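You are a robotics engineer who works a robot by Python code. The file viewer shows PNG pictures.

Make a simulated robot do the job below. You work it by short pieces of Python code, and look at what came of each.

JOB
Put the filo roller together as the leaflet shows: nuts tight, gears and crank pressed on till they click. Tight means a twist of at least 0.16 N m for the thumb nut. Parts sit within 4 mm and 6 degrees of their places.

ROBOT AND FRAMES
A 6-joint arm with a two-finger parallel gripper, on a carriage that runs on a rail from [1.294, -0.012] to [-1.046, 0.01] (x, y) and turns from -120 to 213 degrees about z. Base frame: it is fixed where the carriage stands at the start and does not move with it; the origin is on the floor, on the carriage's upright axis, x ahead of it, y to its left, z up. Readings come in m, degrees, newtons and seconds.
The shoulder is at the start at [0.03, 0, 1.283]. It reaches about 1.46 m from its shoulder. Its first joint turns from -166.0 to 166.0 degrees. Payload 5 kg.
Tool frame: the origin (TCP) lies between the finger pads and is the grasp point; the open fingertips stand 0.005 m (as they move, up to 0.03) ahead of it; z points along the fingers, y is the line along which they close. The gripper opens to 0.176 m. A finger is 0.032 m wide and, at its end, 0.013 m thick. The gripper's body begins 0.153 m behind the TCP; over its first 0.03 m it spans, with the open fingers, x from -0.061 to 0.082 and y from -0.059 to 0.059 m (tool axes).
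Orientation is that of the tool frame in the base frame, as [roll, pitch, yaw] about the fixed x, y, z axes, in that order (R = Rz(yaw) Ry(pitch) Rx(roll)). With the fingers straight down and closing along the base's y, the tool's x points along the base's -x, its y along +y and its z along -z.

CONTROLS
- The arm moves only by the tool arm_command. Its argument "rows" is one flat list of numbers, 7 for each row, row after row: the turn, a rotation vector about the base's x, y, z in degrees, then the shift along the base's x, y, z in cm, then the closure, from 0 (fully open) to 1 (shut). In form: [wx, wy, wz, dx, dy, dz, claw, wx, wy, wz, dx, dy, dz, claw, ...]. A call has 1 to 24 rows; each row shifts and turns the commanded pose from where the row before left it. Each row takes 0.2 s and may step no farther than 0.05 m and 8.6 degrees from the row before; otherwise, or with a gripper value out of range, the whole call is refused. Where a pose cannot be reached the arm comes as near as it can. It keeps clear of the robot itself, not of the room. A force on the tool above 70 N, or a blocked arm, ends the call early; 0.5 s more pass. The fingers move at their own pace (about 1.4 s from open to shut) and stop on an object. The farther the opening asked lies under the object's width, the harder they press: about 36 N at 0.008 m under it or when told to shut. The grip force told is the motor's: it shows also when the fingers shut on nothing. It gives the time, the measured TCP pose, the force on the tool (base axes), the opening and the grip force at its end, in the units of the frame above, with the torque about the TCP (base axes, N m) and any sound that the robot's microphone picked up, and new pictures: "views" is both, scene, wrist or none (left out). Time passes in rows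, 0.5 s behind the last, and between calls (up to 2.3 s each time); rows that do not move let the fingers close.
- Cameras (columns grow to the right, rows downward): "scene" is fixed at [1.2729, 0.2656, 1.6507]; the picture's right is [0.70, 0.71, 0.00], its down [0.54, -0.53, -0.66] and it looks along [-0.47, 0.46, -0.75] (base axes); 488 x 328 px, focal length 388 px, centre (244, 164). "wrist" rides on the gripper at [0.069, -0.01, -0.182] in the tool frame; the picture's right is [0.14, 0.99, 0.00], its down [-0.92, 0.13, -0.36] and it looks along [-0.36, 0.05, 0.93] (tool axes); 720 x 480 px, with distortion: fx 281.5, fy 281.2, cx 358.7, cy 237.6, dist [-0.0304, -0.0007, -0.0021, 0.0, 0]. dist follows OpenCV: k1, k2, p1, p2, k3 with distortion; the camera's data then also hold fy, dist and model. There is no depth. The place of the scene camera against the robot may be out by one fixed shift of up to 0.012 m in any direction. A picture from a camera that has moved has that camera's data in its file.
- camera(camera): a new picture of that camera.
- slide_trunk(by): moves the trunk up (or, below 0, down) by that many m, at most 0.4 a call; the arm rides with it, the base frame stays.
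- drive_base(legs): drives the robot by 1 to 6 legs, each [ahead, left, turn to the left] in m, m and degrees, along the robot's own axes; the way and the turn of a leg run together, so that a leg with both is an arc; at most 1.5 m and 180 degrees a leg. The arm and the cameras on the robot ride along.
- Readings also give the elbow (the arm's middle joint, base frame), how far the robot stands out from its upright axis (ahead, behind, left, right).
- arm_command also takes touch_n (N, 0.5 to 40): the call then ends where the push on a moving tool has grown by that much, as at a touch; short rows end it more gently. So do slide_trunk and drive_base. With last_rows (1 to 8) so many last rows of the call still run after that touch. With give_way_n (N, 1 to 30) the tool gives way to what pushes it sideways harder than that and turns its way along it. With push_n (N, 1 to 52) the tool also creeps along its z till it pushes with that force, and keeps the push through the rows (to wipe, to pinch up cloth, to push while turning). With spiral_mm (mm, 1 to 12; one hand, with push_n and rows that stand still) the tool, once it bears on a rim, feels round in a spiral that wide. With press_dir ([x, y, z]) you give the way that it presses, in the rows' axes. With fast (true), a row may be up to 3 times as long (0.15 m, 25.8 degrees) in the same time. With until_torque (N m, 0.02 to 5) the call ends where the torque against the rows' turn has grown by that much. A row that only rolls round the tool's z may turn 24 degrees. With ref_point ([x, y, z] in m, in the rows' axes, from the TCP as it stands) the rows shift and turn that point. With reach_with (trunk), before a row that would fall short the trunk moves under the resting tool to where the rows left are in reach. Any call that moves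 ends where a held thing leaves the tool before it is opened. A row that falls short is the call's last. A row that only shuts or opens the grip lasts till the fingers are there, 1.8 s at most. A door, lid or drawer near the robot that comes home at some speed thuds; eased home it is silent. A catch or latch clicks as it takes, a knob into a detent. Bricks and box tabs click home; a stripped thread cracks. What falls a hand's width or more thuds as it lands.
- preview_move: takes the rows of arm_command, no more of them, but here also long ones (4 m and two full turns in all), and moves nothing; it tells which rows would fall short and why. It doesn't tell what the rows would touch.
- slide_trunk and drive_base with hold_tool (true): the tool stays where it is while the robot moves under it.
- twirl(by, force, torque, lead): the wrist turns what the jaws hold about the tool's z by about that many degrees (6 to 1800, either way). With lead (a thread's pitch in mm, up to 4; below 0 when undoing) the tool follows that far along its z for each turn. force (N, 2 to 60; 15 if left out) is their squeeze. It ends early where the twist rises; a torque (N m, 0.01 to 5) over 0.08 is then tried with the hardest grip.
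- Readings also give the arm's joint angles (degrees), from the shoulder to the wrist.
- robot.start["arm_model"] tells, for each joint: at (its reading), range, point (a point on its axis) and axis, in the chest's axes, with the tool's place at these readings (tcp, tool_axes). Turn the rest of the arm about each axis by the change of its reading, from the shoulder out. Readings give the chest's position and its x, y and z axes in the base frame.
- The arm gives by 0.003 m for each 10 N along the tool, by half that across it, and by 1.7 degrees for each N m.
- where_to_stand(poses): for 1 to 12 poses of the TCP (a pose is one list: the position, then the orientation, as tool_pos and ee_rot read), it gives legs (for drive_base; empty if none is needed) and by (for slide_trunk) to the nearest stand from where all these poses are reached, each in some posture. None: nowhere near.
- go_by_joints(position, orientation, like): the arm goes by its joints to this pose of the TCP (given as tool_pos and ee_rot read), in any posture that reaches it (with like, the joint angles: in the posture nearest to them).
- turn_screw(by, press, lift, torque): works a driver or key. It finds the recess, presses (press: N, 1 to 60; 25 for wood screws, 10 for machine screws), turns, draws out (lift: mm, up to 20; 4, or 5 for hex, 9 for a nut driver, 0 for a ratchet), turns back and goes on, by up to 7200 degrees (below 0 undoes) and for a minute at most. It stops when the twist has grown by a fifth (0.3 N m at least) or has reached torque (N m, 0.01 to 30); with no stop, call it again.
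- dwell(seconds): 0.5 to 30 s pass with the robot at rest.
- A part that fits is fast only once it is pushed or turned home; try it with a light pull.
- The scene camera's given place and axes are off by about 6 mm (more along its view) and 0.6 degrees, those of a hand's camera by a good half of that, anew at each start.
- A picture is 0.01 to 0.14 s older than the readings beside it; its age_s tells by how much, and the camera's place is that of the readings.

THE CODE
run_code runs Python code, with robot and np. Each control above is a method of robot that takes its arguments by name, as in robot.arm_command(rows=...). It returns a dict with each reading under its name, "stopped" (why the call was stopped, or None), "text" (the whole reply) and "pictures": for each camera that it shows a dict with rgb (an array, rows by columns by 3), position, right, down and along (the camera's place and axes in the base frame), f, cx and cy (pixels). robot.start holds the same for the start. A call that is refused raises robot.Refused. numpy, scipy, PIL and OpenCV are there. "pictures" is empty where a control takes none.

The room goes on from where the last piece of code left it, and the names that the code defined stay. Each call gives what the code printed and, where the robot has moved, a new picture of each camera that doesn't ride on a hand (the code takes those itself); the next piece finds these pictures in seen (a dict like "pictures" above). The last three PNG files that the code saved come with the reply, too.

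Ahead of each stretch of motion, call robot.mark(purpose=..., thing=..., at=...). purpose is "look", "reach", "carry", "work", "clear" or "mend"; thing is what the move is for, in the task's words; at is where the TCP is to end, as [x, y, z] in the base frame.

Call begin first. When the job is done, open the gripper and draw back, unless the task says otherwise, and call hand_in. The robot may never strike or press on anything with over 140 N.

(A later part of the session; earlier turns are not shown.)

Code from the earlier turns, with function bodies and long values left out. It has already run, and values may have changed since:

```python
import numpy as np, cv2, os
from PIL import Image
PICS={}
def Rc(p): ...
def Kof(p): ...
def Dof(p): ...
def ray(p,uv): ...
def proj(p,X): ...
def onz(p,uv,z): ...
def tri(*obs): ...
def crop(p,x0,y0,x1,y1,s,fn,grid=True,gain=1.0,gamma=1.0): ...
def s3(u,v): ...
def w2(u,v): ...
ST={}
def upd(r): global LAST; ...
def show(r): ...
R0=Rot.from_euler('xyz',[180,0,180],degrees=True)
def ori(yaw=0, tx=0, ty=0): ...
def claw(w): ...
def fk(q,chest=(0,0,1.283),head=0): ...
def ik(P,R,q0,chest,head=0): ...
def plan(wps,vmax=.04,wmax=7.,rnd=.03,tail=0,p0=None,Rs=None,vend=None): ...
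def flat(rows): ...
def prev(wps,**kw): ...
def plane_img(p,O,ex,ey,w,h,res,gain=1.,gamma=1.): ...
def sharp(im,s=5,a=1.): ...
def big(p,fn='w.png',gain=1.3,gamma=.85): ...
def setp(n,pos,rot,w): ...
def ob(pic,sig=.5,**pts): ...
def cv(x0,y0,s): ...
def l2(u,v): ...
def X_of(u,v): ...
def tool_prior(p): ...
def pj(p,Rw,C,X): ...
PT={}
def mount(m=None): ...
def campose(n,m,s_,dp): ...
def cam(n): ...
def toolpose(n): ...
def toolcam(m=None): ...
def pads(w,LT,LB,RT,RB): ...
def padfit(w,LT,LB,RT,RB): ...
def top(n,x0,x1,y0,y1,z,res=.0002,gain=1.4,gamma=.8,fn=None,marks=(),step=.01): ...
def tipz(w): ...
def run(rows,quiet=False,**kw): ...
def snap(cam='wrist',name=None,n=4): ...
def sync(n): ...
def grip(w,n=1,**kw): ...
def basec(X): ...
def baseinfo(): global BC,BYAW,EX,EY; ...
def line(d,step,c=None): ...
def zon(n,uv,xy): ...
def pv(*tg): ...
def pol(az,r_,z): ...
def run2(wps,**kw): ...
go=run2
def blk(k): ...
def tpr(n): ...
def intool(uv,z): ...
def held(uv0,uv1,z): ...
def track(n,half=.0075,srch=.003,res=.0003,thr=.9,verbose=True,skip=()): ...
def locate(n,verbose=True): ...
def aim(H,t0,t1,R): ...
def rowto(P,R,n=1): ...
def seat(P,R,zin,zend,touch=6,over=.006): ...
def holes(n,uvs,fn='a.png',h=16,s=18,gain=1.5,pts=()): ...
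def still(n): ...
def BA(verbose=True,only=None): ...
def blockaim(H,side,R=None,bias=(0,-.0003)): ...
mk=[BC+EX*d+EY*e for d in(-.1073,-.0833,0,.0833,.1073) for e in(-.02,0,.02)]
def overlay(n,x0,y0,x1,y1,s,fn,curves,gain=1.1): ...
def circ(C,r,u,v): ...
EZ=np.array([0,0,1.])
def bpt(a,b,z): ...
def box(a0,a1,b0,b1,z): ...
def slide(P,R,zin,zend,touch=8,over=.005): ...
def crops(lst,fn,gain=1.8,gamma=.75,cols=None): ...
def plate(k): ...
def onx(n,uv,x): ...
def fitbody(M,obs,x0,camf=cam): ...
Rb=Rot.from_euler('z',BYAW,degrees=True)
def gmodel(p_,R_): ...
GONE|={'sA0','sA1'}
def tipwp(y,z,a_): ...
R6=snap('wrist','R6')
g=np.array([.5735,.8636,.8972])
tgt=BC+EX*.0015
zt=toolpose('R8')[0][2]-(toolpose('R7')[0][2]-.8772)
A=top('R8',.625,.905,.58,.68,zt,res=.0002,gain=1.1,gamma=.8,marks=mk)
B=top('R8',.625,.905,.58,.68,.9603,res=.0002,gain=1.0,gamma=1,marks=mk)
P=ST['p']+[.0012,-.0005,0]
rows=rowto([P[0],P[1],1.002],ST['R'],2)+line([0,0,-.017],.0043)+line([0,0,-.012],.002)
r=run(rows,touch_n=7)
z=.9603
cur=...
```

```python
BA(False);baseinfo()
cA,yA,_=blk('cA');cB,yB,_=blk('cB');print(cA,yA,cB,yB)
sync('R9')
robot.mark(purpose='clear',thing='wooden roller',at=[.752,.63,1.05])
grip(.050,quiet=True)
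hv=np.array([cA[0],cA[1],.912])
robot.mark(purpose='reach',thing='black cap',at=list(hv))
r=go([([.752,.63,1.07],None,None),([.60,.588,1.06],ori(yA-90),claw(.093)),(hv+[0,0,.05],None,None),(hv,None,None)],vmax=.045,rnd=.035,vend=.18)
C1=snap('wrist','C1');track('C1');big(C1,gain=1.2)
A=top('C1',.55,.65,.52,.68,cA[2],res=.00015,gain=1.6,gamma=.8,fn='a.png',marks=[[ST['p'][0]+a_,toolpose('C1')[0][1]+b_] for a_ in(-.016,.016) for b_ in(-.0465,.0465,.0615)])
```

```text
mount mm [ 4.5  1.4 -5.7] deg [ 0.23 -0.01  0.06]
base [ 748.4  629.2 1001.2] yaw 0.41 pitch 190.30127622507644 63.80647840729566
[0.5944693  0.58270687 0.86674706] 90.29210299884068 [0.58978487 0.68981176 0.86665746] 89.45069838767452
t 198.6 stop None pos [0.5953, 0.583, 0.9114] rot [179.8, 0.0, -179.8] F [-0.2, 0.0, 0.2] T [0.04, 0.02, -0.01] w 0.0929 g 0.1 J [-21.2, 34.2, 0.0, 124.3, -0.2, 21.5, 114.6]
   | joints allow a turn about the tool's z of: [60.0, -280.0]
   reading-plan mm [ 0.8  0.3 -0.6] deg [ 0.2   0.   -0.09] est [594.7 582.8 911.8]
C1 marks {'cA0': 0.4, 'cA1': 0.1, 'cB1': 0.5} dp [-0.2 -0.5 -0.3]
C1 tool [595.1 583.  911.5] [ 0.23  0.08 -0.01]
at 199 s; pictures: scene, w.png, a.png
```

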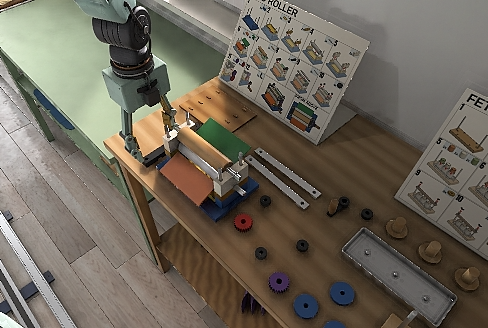

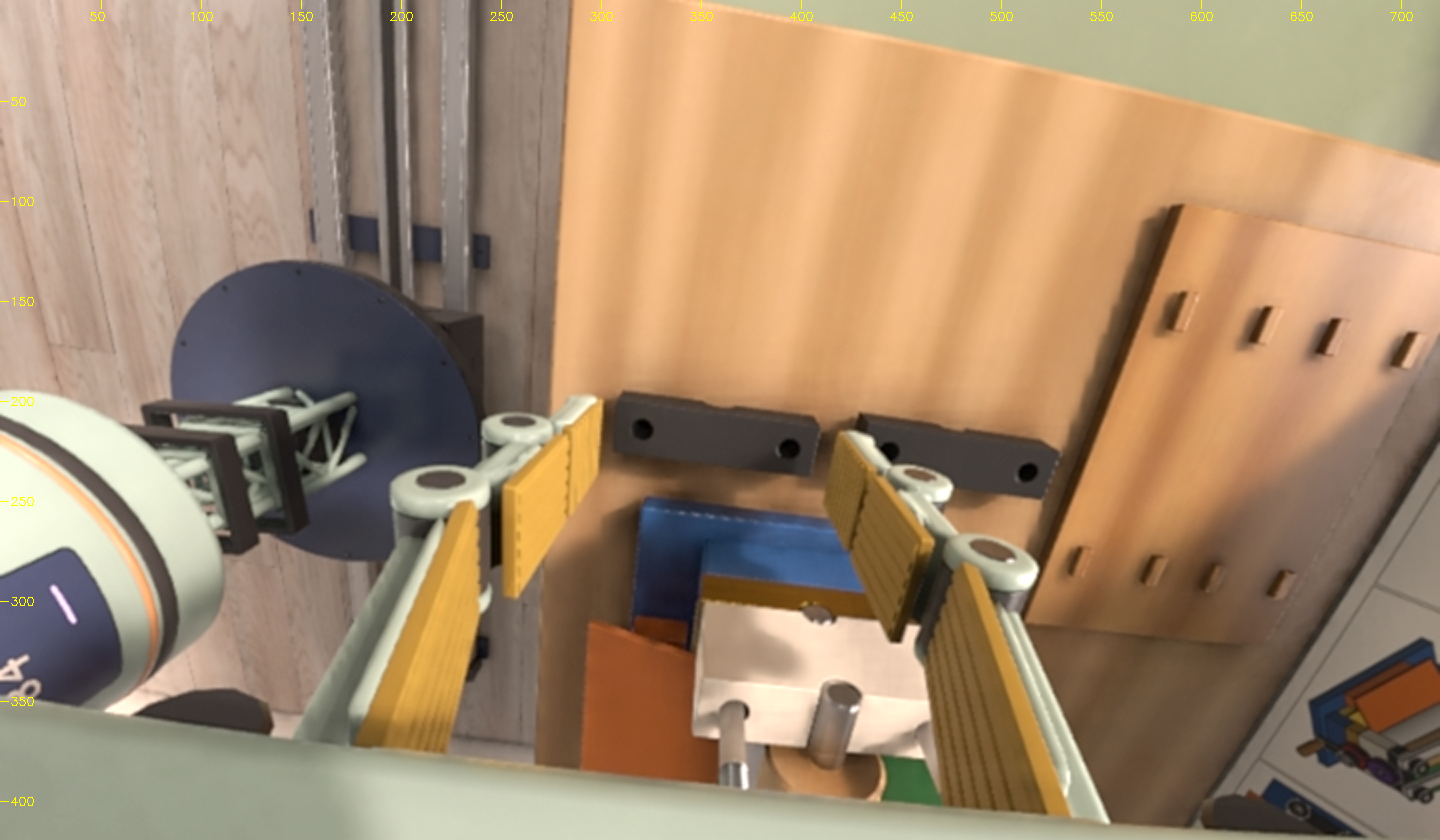

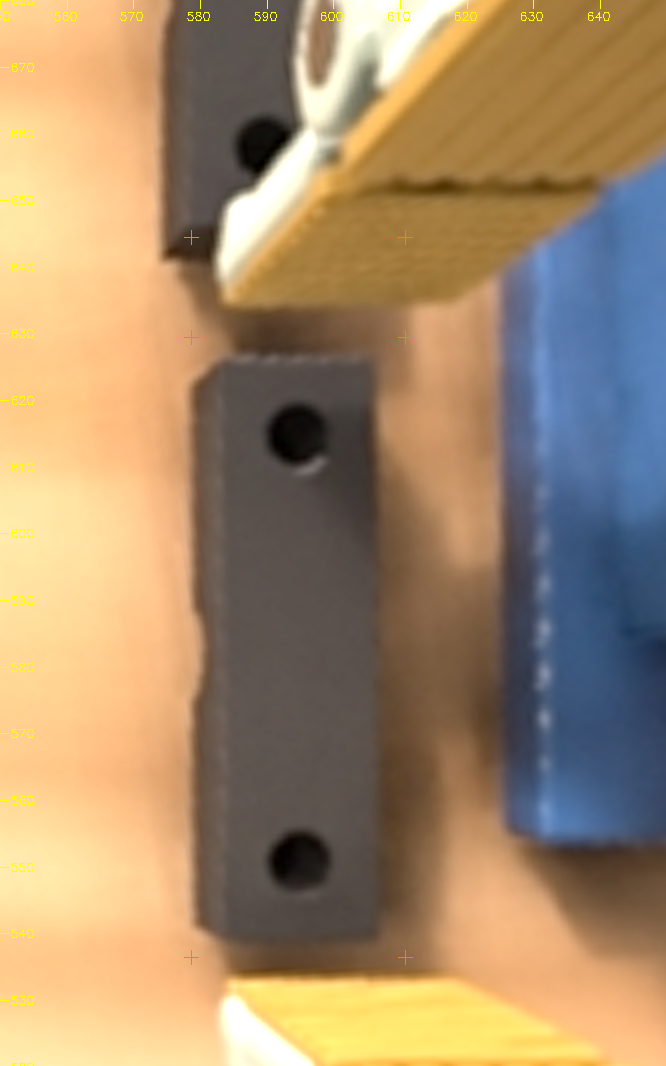

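```python
print(GONE); print({k:(v*1e3).round(1).tolist() for k,v in PT.items()})
big(PICS['C1'])
```

```text
{'gfFL', 'bB0', 'bB1', 'gBL', 'oBR', 'gFR', 'wB1', 'sA0', 'gH0', 'gFL', 'wB0', 'wA0', 'gBR', 'oBL', 'sA1', 'sB1', 'gfFR', 'gfBL', 'oFR', 'sB0', 'bA1', 'bA0', 'oFL', 'wA1', 'gH1'}
{'baseBL': [630.4, 703.0, 865.4], 'baseBR': [865.6, 704.7, 865.5], 'baseFL': [631.5, 553.9, 865.4], 'baseFR': [867.2, 555.5, 865.5], 'crank': [1046.1, 821.3, 864.0], 'footBL': [653.1, 660.4, 899.6], 'footBR': [843.4, 661.9, 899.5], 'footFL': [653.6, 596.5, 899.6], 'footFR': [843.8, 597.9, 899.6], 'lf1': [553.1, 967.2, 924.5], 'lf10': [589.4, 951.5, 897.2], 'lf11': [611.9, 996.4, 976.0], 'lf12': [504.3, 967.6, 924.7], 'lf13': [525.4, 967.0, 924.0], 'lf14': [636.3, 984.3, 954.9], 'lf15': [660.9, 966.3, 924.0], 'lf16': [689.4, 1010.7, 1001.3], 'lf17': [795.5, 1027.4, 1031.9], 'lf18': [776.0, 1034.5, 1043.3], 'lf19': [573.2, 962.6, 915.8], 'lf2': [656.5, 1004.4, 989.5], 'lf20': [519.6, 953.8, 899.8], 'lf21': [506.3, 945.4, 885.6], 'lf22': [714.0, 1011.6, 1000.7], 'lf23': [799.3, 1009.9, 1000.8], 'lf24': [816.0, 1003.1, 989.8], 'lf25': [848.4, 996.9, 979.6], 'lf26': [770.2, 968.4, 931.4], 'lf27': [795.6, 1027.9, 1031.8], 'lf28': [762.9, 1009.7, 999.8], 'lf29': [776.8, 981.3, 952.7], 'lf3': [473.2, 966.6, 922.3], 'lf30': [799.2, 982.3, 954.8], 'lf31': [728.0, 999.4, 980.0], 'lf32': [849.5, 1009.8, 1000.6], 'lf33': [775.1, 1035.2, 1043.7], 'lf34': [706.8, 950.1, 893.5], 'lf35': [861.6, 1027.0, 1028.1], 'lf36': [856.3, 980.5, 951.2], 'lf37': [770.7, 997.2, 978.8], 'lf38': [806.9, 994.1, 973.5], 'lf39': [805.7, 1038.1, 1050.2], 'lf4': [807.0, 1000.2, 985.5], 'lf40': [756.9, 989.1, 965.6], 'lf41': [838.4, 986.8, 961.8], 'lf42': [834.5, 1026.7, 1029.7], 'lf43': [707.2, 975.4, 936.6], 'lf44': [837.1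, 973.4, 940.4], 'lf45': [784.1, 1019.0, 1015.3], 'lf46': [744.1, 971.3, 935.5], 'lf5': [713.8, 1010.7, 1001.3], 'lf6': [690.2, 997.7, 978.5], 'lf7': [612.5, 973.5, 935.0], 'lf8': [551.2, 985.6, 956.2], 'lf9': [800.4, 1009.6, 1001.1], 'nutA': [908.4, 682.3, 864.8], 'nutB': [998.7, 572.4, 864.9], 'pinBL': [703.3, 687.7, 879.9], 'pinBR': [793.2, 688.4, 880.1], 'pinFL': [704.0, 569.5, 880.0], 'pinFR': [793.9, 570.2, 880.0], 'purple': [1072.2, 552.1, 862.2], 'red': [913.6, 600.7, 862.8], 'sA0': [785.6, 753.6, 856.7], 'sB0': [785.0, 792.8, 856.5], 'sB1': [975.0, 791.1, 856.4], 'tipBR': [843.4, 661.8, 1001.2], 'tipFR': [843.8, 597.9, 1001.2], 'trayBL': [812.4, 908.1, 869.5], 'trayBR': [973.4, 905.2, 863.0], 'trayFL': [811.5, 826.6, 858.5], 'trayFR': [971.4, 822.2, 859.7], 'cA0': [594.6, 550.7, 866.8], 'cA1': [594.3, 614.8, 866.7], 'cB0': [589.5, 657.8, 866.7], 'cB1': [590.1, 721.8, 866.6], 'pedBRi': [831.3, 673.3, 897.9], 'pedBRo': [854.8, 674.3, 898.4], 'sA1': [975.3, 743.7, 856.6], 'tipBL': [653.0, 660.4, 1001.3], 'tipFL': [653.6, 596.7, 1001.2], 'bA0': [473.5, 540.0, 869.9], 'bA1': [475.2, 603.5, 870.3], 'bB0': [484.5, 653.3, 870.4], 'bB1': [468.3, 716.6, 868.5], 'wA0': [531.4, 535.9, 890.6], 'wA1': [529.0, 599.7, 890.4], 'wB0': [536.9, 645.6, 890.4], 'wB1': [541.6, 709.2, 890.6], 'gBL': [948.0, 1100.2, 943.6], 'gBR': [1098.7, 1101.3, 942.4], 'gFL': [947.0, 1037.1, 919.9], 'gFR': [1097.3, 1036.6, 919.3], 'gH0': [977.5, 1071.1, 864.7], 'gH1': [1067.8, 1070.7, 864.8], 'gfBL': [962.7, 1083.5, 864.9], 'gfFL': [969.9, 1066.8, 852.1], 'gfFR': [1082.9, 1058.3, 863.3], 'oBL': [943.6, 1007.8, 899.4], 'oBR': [1093.3, 991.8, 899.2], 'oFL': [936.8, 943.5, 877.0], 'oFR': [1086.3, 927.5, 878.0], 'nutD': [1105.6, 827.7, 864.5], 'nutC': [1051.8, 652.4, 864.8], 'tA0': [785.4, 754.1, 857.4],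 'tA1': [975.2, 743.8, 857.1], 'tB0': [784.3, 792.7, 857.1]}
at 199 s; pictures: w.png
```

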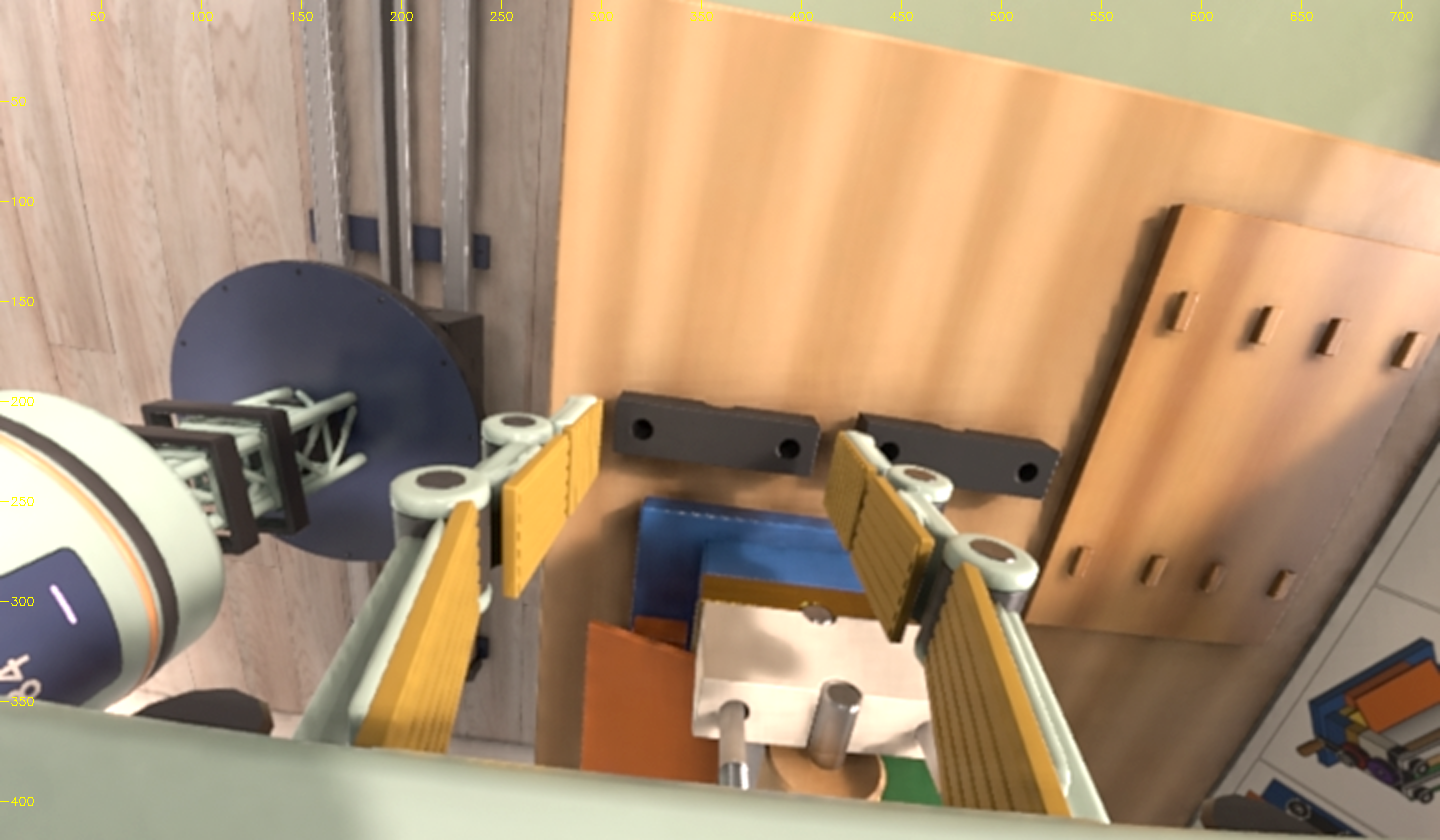

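```python
track('C1');sync('C1');print(ST['p'],tipz(.092))
im=top('C1',.56,.64,.52,.745,.8667,res=.0003,gain=2.2,gamma=.7,fn=None,marks=[PT['cA0'],PT['cA1'],PT['cB0'],PT['cB1']])
Image.fromarray(np.ascontiguousarray(im)).resize((im.shape[1]*3//2,im.shape[0]*3//2)).save('a.png')
print(blk('cA'),blk('cB'))
```

```text
C1 marks {'cA0': 0.4, 'cA1': 0.1, 'cB1': 0.5} dp [-0.2 -0.5 -0.3]
C1 tool [595.1 583.  911.5] [ 0.23  0.08 -0.01]
[0.59506216 0.58300464 0.91154762] 0.02750436453563994
(array([0.5944693 , 0.58270687, 0.86674706]), np.float64(90.29210299884068), np.float64(0.0640925933001479)) (array([0.58978487, 0.68981176, 0.86665746]), np.float64(89.45069838767452), np.float64(0.0640445994414878))
at 199 s; pictures: a.png
```

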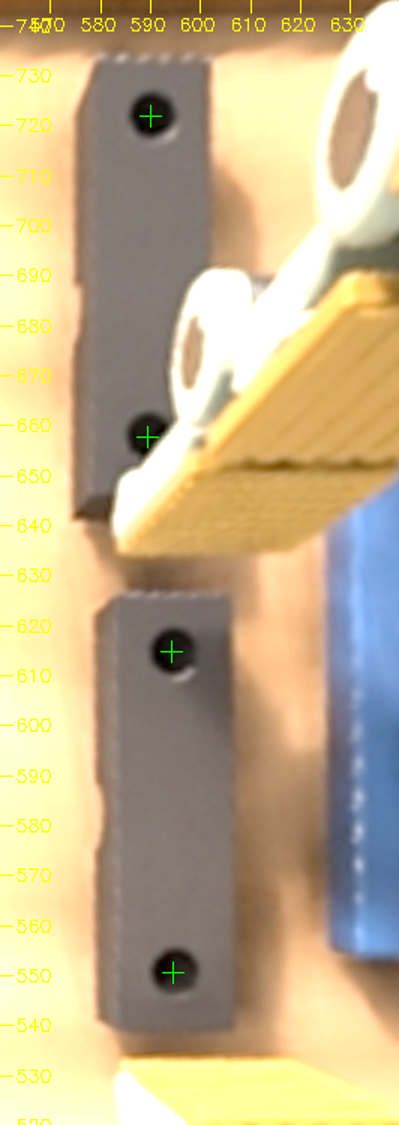

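```python
cA,yA,_=blk('cA')
robot.mark(purpose='reach',thing='black cap (first)',at=[cA[0],cA[1],.881])
rows=rowto([cA[0],cA[1]-.0003,.897],ori(.29),3)+line([0,0,-.016],.004)
r=run(rows,touch_n=6)
if not r['stopped']:
    r=grip(.075)
    snap('wrist','C2');big(PICS['C2'])
```

```text
t 200.8 stop stopped in row 7: the force on the tool changed by as much as was asked; the commanded pose now lies on the row's line, as far along as the tool got pos [0.5939, 0.5829, 0.8828] rot [179.8, 0.0, -179.8] F [0.4, -1.0, -0.5] T [-0.04, 0.02, 0.04] w 0.0929 g 0.1 J [-21.3, 36.7, 0.0, 124.9, -0.2, 18.3, 114.7]
   | joints allow a turn about the tool's z of: [60.0, -280.0]
   | stopped in row 7: the force on the tool changed by as much as was asked; the commanded pose now lies on the row's line, as far along as the tool got
   reading-plan mm [-0.6  0.5  1.8] deg [ 0.2   0.   -0.09] est [593.9 582.9 882.8]
at 201 s; pictures: scene
```

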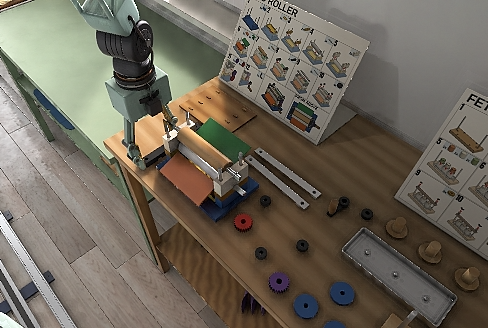

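```python
snap('wrist','C2');track('C2');big(PICS['C2'])
crop(PICS['C2'],270,170,560,300,5,'a.png',True,1.6,.75)
```

```text
C2 marks {'cA0': 0.5, 'cB1': 1.0} dp [-0.3 -0.8 -0.4]
C2 tool [594.2 582.5 882. ] [ 0.25  0.17 -0.01]
at 201 s; pictures: w.png, a.png
```

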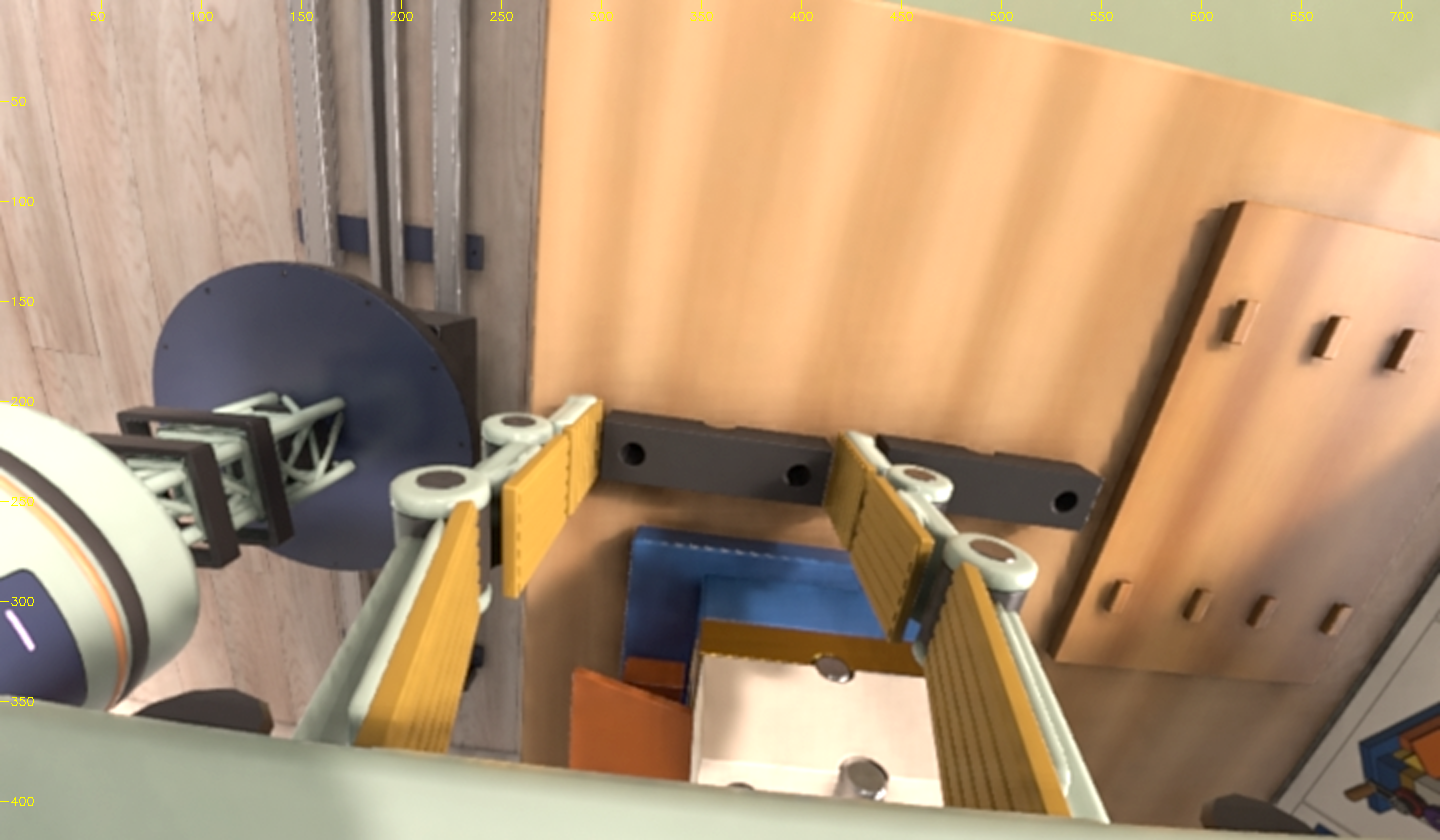

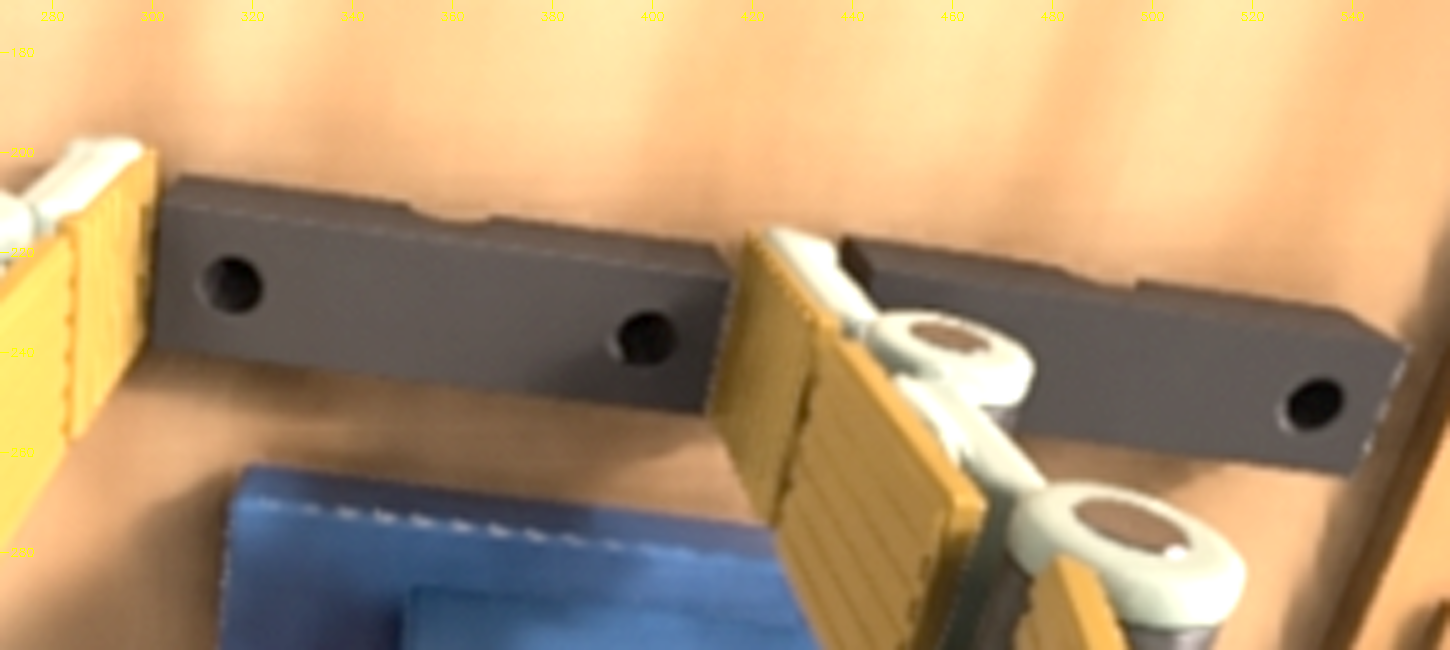

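```python
sync('C2')
r=grip(.075)
snap('wrist','C3');GONE.update(['cA0','cA1']);track('C3')
holes('C3',[(316,227),(398,237)],gain=2.5)
```

```text
t 201.6 stop None pos [0.5939, 0.5829, 0.883] rot [179.7, 0.0, -179.8] F [0.1, 1.3, -0.1] T [0.0, -0.03, -0.06] w 0.0875 g 36.0 J [-21.3, 36.7, 0.0, 124.9, -0.2, 18.3, 114.8]
   | mean force: [0.01, 0.2, 0.47]
   | joints allow a turn about the tool's z of: [60.0, -280.0]
   reading-plan mm [-0.3  0.4  1. ] deg [ 0.13  0.01 -0.05] est [594.1 582.6 882.2]
C3 marks {'cB1': 0.9} dp [-0.1 -0.5 -0.4]
C3 tool [594.5 582.7 881.9] [ 0.28  0.19 -0.02]
at 202 s; pictures: scene, a.png
```

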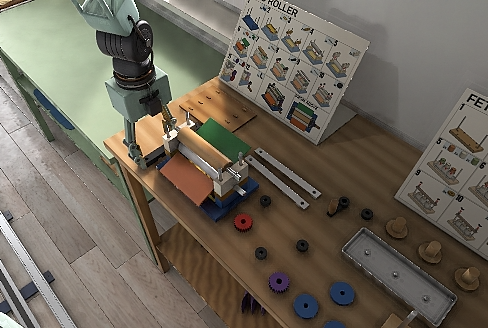

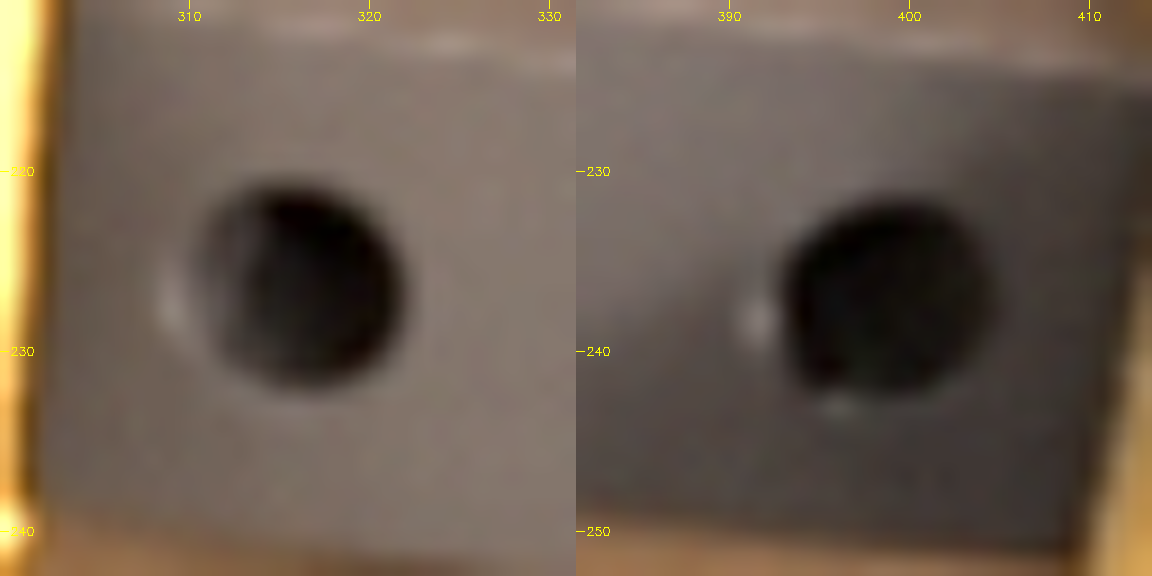

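```python
sync('C3')
c0=cv(300,211,18);c1=cv(382,221,18)
zt=.8819-.8667
H=held(c0(297,286),c1(887-576,300),zt)
P,R=blockaim(H,'L',ori(0));print(P,(R*R0.inv()).as_euler('zxy',degrees=True))
# cap bottom is at tool z = zt+.0175
zb=zt+.0175;print(zb)
PL=np.array([P[0],P[1],1.0012+zb+.006])
robot.mark(purpose='carry',thing='black cap (first)',at=[P[0],P[1],.9605+zb])
p=ST['p']
r=go([([p[0],p[1],.93],None,None),([p[0]+.005,p[1]+.015,1.055],None,None),([P[0],P[1],1.06],R,None),(PL,R,None)],vmax=.03,rnd=.025,vend=.2)
snap('wrist','C4');track('C4');big(PICS['C4'])
```

```text
held holes [ -0.5 -32.   15.2] [-0.4 32.1 15.2] len 64.0 ang -90.11
[0.65288097 0.62816122 1.01648041] [0.3740633 0.        0.       ]
0.03269999999999999
t 204.3 stop None pos [0.6524, 0.6268, 1.0399] rot [-179.8, 0.1, -179.8] F [0.5, 0.2, -0.1] T [-0.01, 0.0, 0.01] w 0.0875 g 35.6 J [-14.8, 25.3, 0.0, 117.5, 0.0, 37.5, 108.0]
   | joints allow a turn about the tool's z of: [60.0, -280.0]
   reading-plan mm [-0.5 -1.4  0. ] deg [-0.2  -0.1  -0.17] est [ 652.8  627.8 1039.9]
C4 marks {'baseBL': 0.2, 'baseFR': 0.3, 'cB0': 0.4, 'cB1': 0.7} dp [ 0.2 -0.5 -0. ]
C4 tool [ 652.3  627.5 1040.7] [ 0.33 -0.19 -0.09]
at 204 s; pictures: scene, w.png
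```

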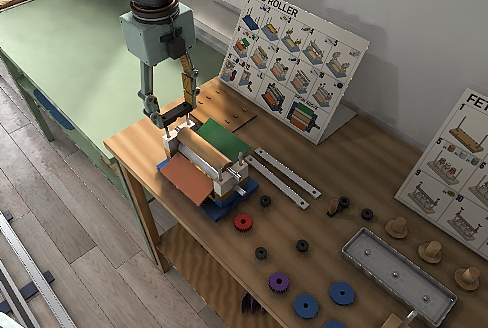

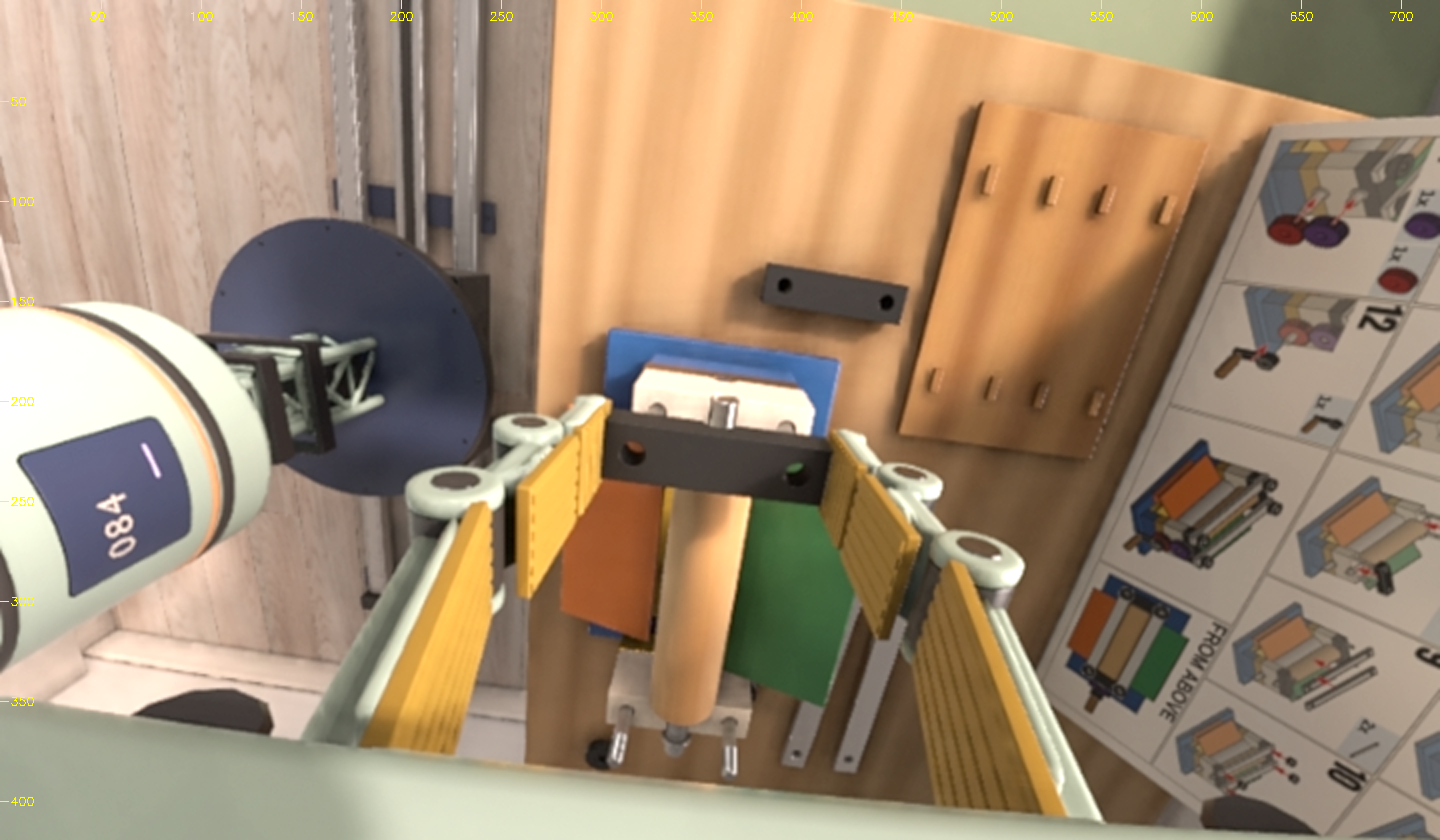

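```python
sync('C4')
rows=rowto([P[0],P[1]+.0003,1.0012+zb+.002],R,1)+line([0,0,-.017],.0045)
r=run(rows,touch_n=8)
if not r['stopped']:
    r=run(still(3),push_n=12,spiral_mm=1.5)
snap('wrist','C5');track('C5');big(PICS['C5']);print('cap bottom',ST['p'][2]-zb)
```

```text
t 205.7 stop None pos [0.6524, 0.6285, 1.0183] rot [-179.9, -0.2, -179.1] F [0.0, 0.1, -0.6] T [-0.02, -0.02, 0.02] w 0.0875 g 35.5 J [-14.6, 26.8, 0.0, 118.6, 0.4, 34.5, 107.0]
   | joints allow a turn about the tool's z of: [60.0, -280.0]
   reading-plan mm [-0.5  0.  -0.6] deg [-0.1   0.2   0.53] est [ 652.8  628.5 1018.7]
t 224.5 stop None pos [0.6532, 0.6296, 0.9949] rot [179.7, -0.1, -179.5] F [-3.9, 1.8, 4.3] T [0.01, 0.06, -0.06] w 0.0875 g 35.6 J [-14.6, 28.6, 0.0, 119.5, 0.1, 31.8, 107.4]
   | mean force: [-1.11, 0.27, 6.75]
   | joints allow a turn about the tool's z of: [60.0, -280.0]
   | the tool went since the first touch: [0.0005, 0.0006, 0.0]
   reading-plan mm [  0.4   1.1 -23.8] deg [ 0.32  0.05 -0.01] est [653.2 629.6 994.9]
C5 marks {'baseBL': 0.4, 'cB0': 0.3, 'cB1': 0.6} dp [ 0.1 -0.3 -0.1]
C5 tool [653.7 629.1 994.4] [0.48 0.22 0.14]
cap bottom 0.9622
at 224 s; pictures: scene, w.png
```

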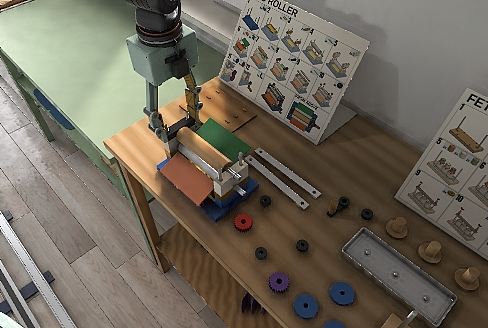

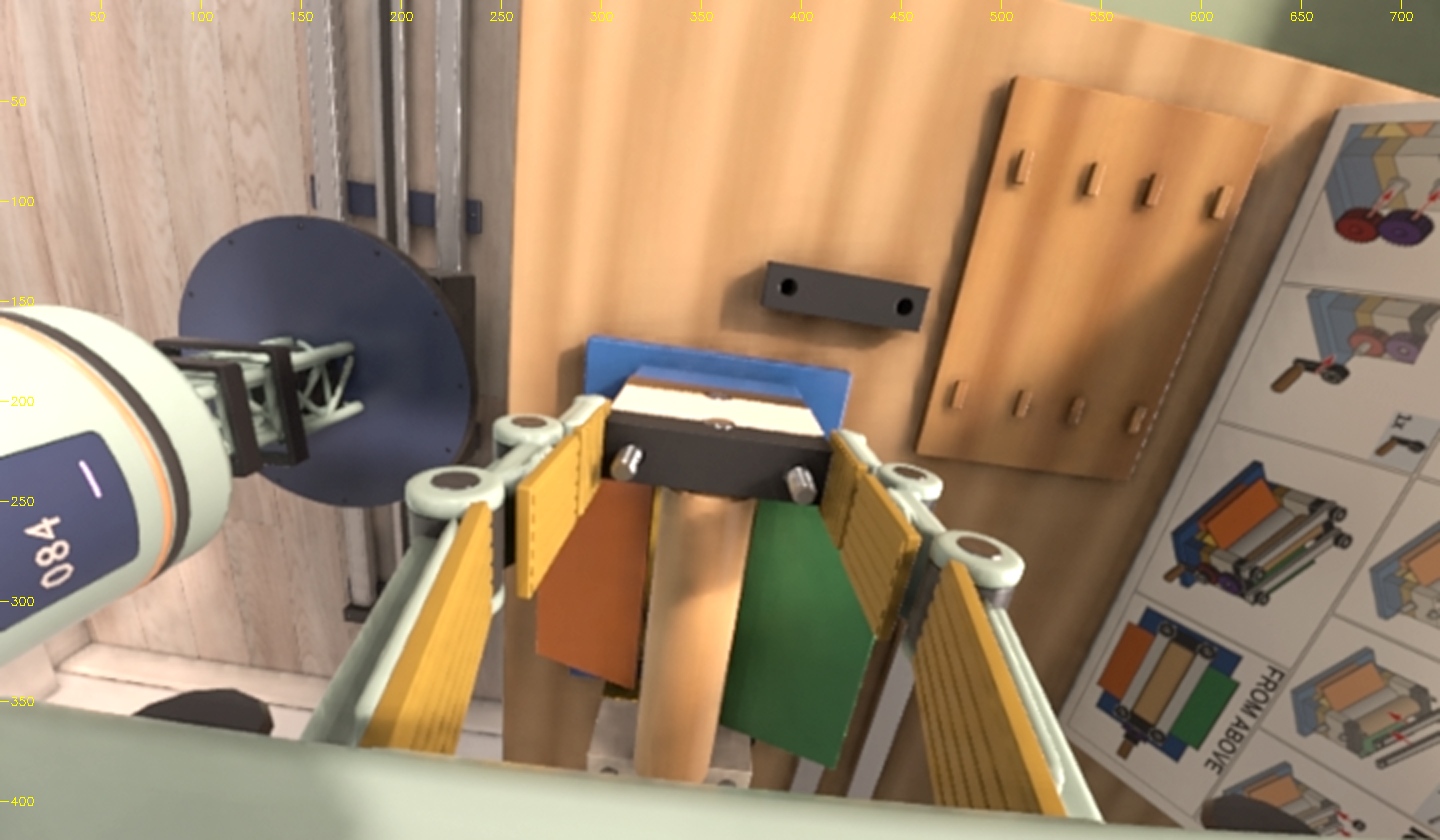

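```python
sync('C5')
for n in['C4','C5']:
    pass
X,e=tri((cam('C4'),(490,50)),(cam('C5'),(507,38)));print(X,e)
X,e=tri((cam('C4'),(450,216)),(cam('C5'),(459,226)));print(X,e)
top('C5',.54,.66,.63,.80,.8667,res=.00025,gain=1.4,gamma=.8,fn='a.png',marks=[PT['cB0'],PT['cB1']]);
top('C1',.54,.66,.63,.80,.855,res=.00025,gain=1.4,gamma=.8,fn='b.png');
```

```text
[0.47356174 0.75323697 0.85309348] [0.1, 0.1]
[0.67246465 0.75641093 0.85737715] [0.1, 0.1]
at 224 s; pictures: a.png, b.png
```

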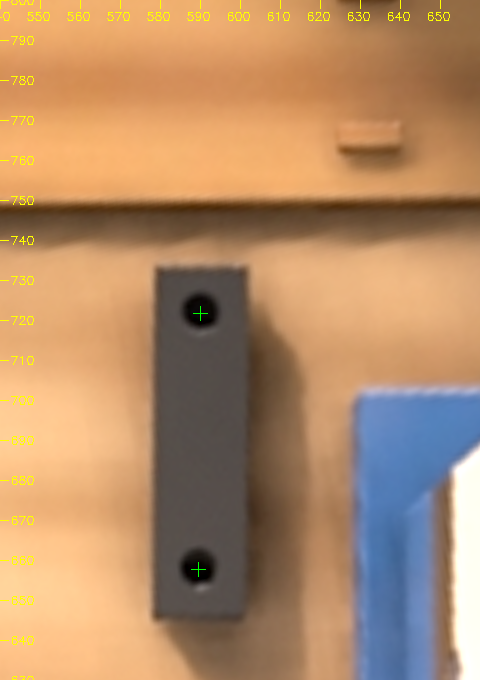

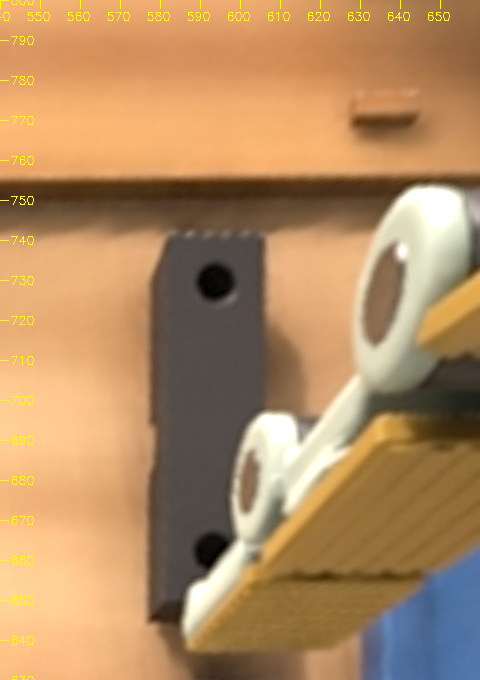

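```python
robot.mark(purpose='clear',thing='black cap (first)',at=[.60,.63,.99])
r=grip(.100,quiet=True)
cB,yB,_=blk('cB');RB=ori(yB-90)
robot.mark(purpose='reach',thing='black cap (second)',at=[cB[0],cB[1],.882])
p=ST['p']
r=go([([.600,p[1],p[2]],None,None),([cB[0],cB[1]-.0007,.935],RB,claw(.097)),([cB[0],cB[1]-.0007,.899],RB,claw(.097))],vmax=.03,rnd=.018,vend=.25)
r=run(line([0,0,-.017],.0045),touch_n=6)
snap('wrist','D1');track('D1');big(PICS['D1'])
```

```text
t 228.1 stop None pos [0.5888, 0.6872, 0.8977] rot [-179.8, 0.0, 179.7] F [-0.1, -0.6, -0.4] T [0.03, 0.02, 0.02] w 0.0966 g 0.1 J [-18.0, 40.1, 0.0, 111.4, 0.2, 28.8, 111.6]
   | joints allow a turn about the tool's z of: [60.0, -280.0]
   reading-plan mm [-1.  -1.9 -1.3] deg [-0.2   0.    0.25] est [589.5 688.6 898.7]
t 229.2 stop None pos [0.5912, 0.6887, 0.8784] rot [-179.8, 0.0, 179.7] F [0.2, 0.2, 0.0] T [-0.04, -0.04, -0.01] w 0.0966 g 0.1 J [-17.9, 41.4, 0.0, 111.6, 0.2, 27.3, 111.5]
   | joints allow a turn about the tool's z of: [60.0, -280.0]
   reading-plan mm [ 1.7  0.1 -3.3] deg [-0.15  0.    0.19] est [591.2 688.7 878.4]
D1 marks {'cB0': 1.0} dp [-0.4 -0.6 -0.1]
D1 tool [590.7 688.4 879.1] [-0.34 -0.26  0.03]
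at 229 s; pictures: scene, w.png
```

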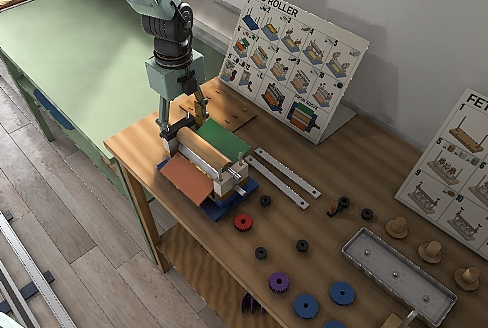

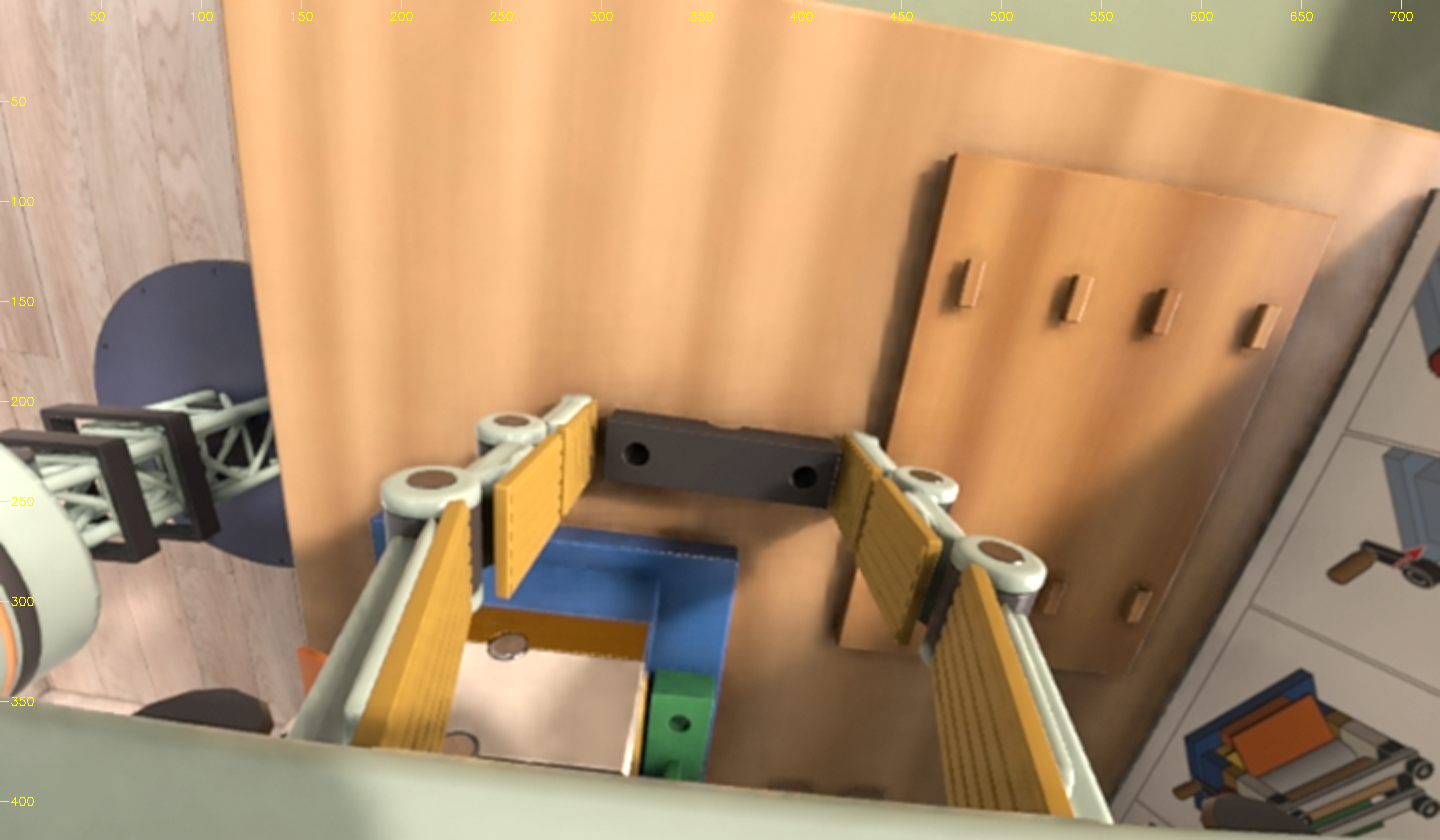

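```python
sync('D1')
r=grip(.075)
snap('wrist','D2');GONE.update(['cB0','cB1']);track('D2')
holes('D2',[(316,227),(399,237)],gain=2.5)
```

```text
t 230.0 stop None pos [0.5913, 0.6886, 0.8789] rot [-179.8, 0.0, 179.7] F [-0.3, 0.4, 0.4] T [0.01, -0.02, 0.0] w 0.0879 g 35.4 J [-17.9, 41.4, 0.0, 111.6, 0.2, 27.2, 111.5]
   | mean force: [0.03, -0.21, -0.13]
   | joints allow a turn about the tool's z of: [60.0, -280.0]
   reading-plan mm [ 0.6  0.2 -0.2] deg [ 0.06 -0.02  0.04] est [590.9 688.4 879.1]
D2 tool [591.  688.8 879.8] [-0.35 -0.24  0.04]
at 230 s; pictures: scene, a.png
```

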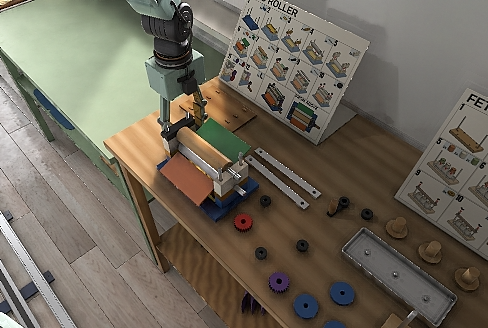

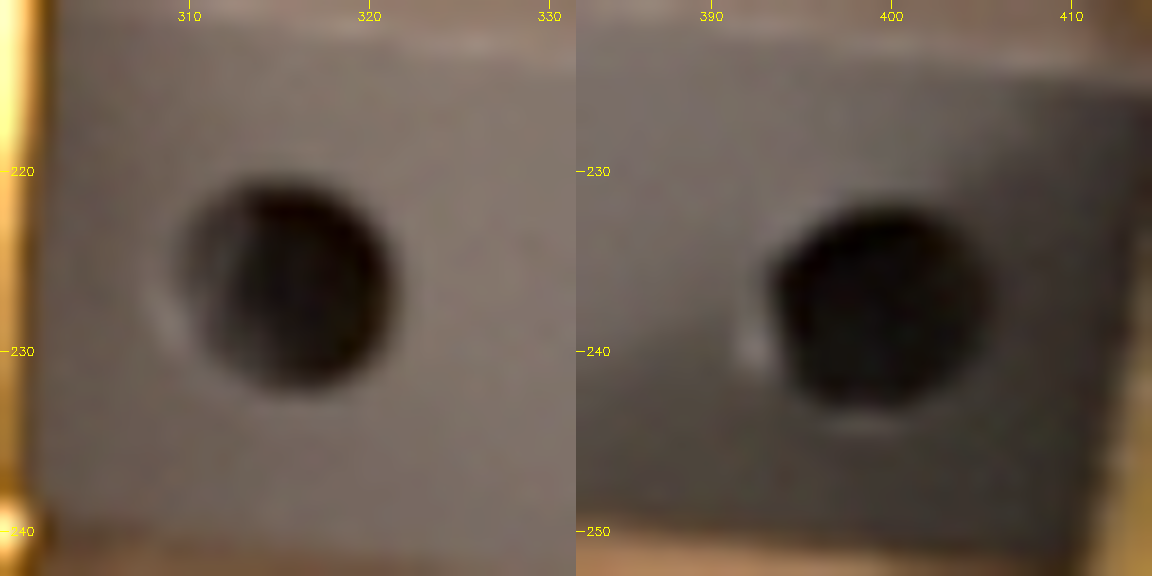

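```python
c0=cv(300,211,18);c1=cv(383,221,18)
zt=.8792-.8667
H=held(c0(285,288),c1(882-576,308),zt)
P,R=blockaim(H,'R',ori(0),bias=(0,0));print(P,(R*R0.inv()).as_euler('zxy',degrees=True))
zb=zt+.0178
PL=np.array([P[0],P[1],1.0012+zb+.007])
robot.mark(purpose='carry',thing='black cap (second)',at=[P[0],P[1],.9605+zb])
p=ST['p']
r=go([([p[0],p[1],.95],None,None),([p[0]+.005,p[1]-.015,1.065],None,None),([P[0],P[1],1.065],R,None),(PL,R,None)],vmax=.04,rnd=.035,vend=.18)
snap('wrist','D3');track('D3');big(PICS['D3'])
```

```text
held holes [  0.3 -32.1  12.5] [ 0.3 32.1 12.5] len 64.3 ang -90.00
[0.84393771 0.62986821 1.01367838] [0.42333388 0.         0.        ]
t 233.5 stop None pos [0.8434, 0.6296, 1.0399] rot [-180.0, 0.1, -179.7] F [0.2, -0.1, -0.3] T [0.03, 0.04, 0.03] w 0.0879 g 35.7 J [2.7, 23.5, 0.0, 121.4, -0.1, 35.1, 90.7]
   | joints allow a turn about the tool's z of: [80.0, -260.0]
   reading-plan mm [-0.5 -0.3  1.4] deg [ 0.   -0.1  -0.12] est [ 843.8  629.8 1038.9]
D3 marks {'nutB': 0.3, 'purple': 0.1, 'nutD': 0.4, 'nutC': 0.6, 'tB0': 0.5} dp [-0.1 -0.1 -0.1]
D3 tool [ 843.5  630.5 1039.1] [ 0.3   0.04 -0.04]
at 233 s; pictures: scene, w.png
```

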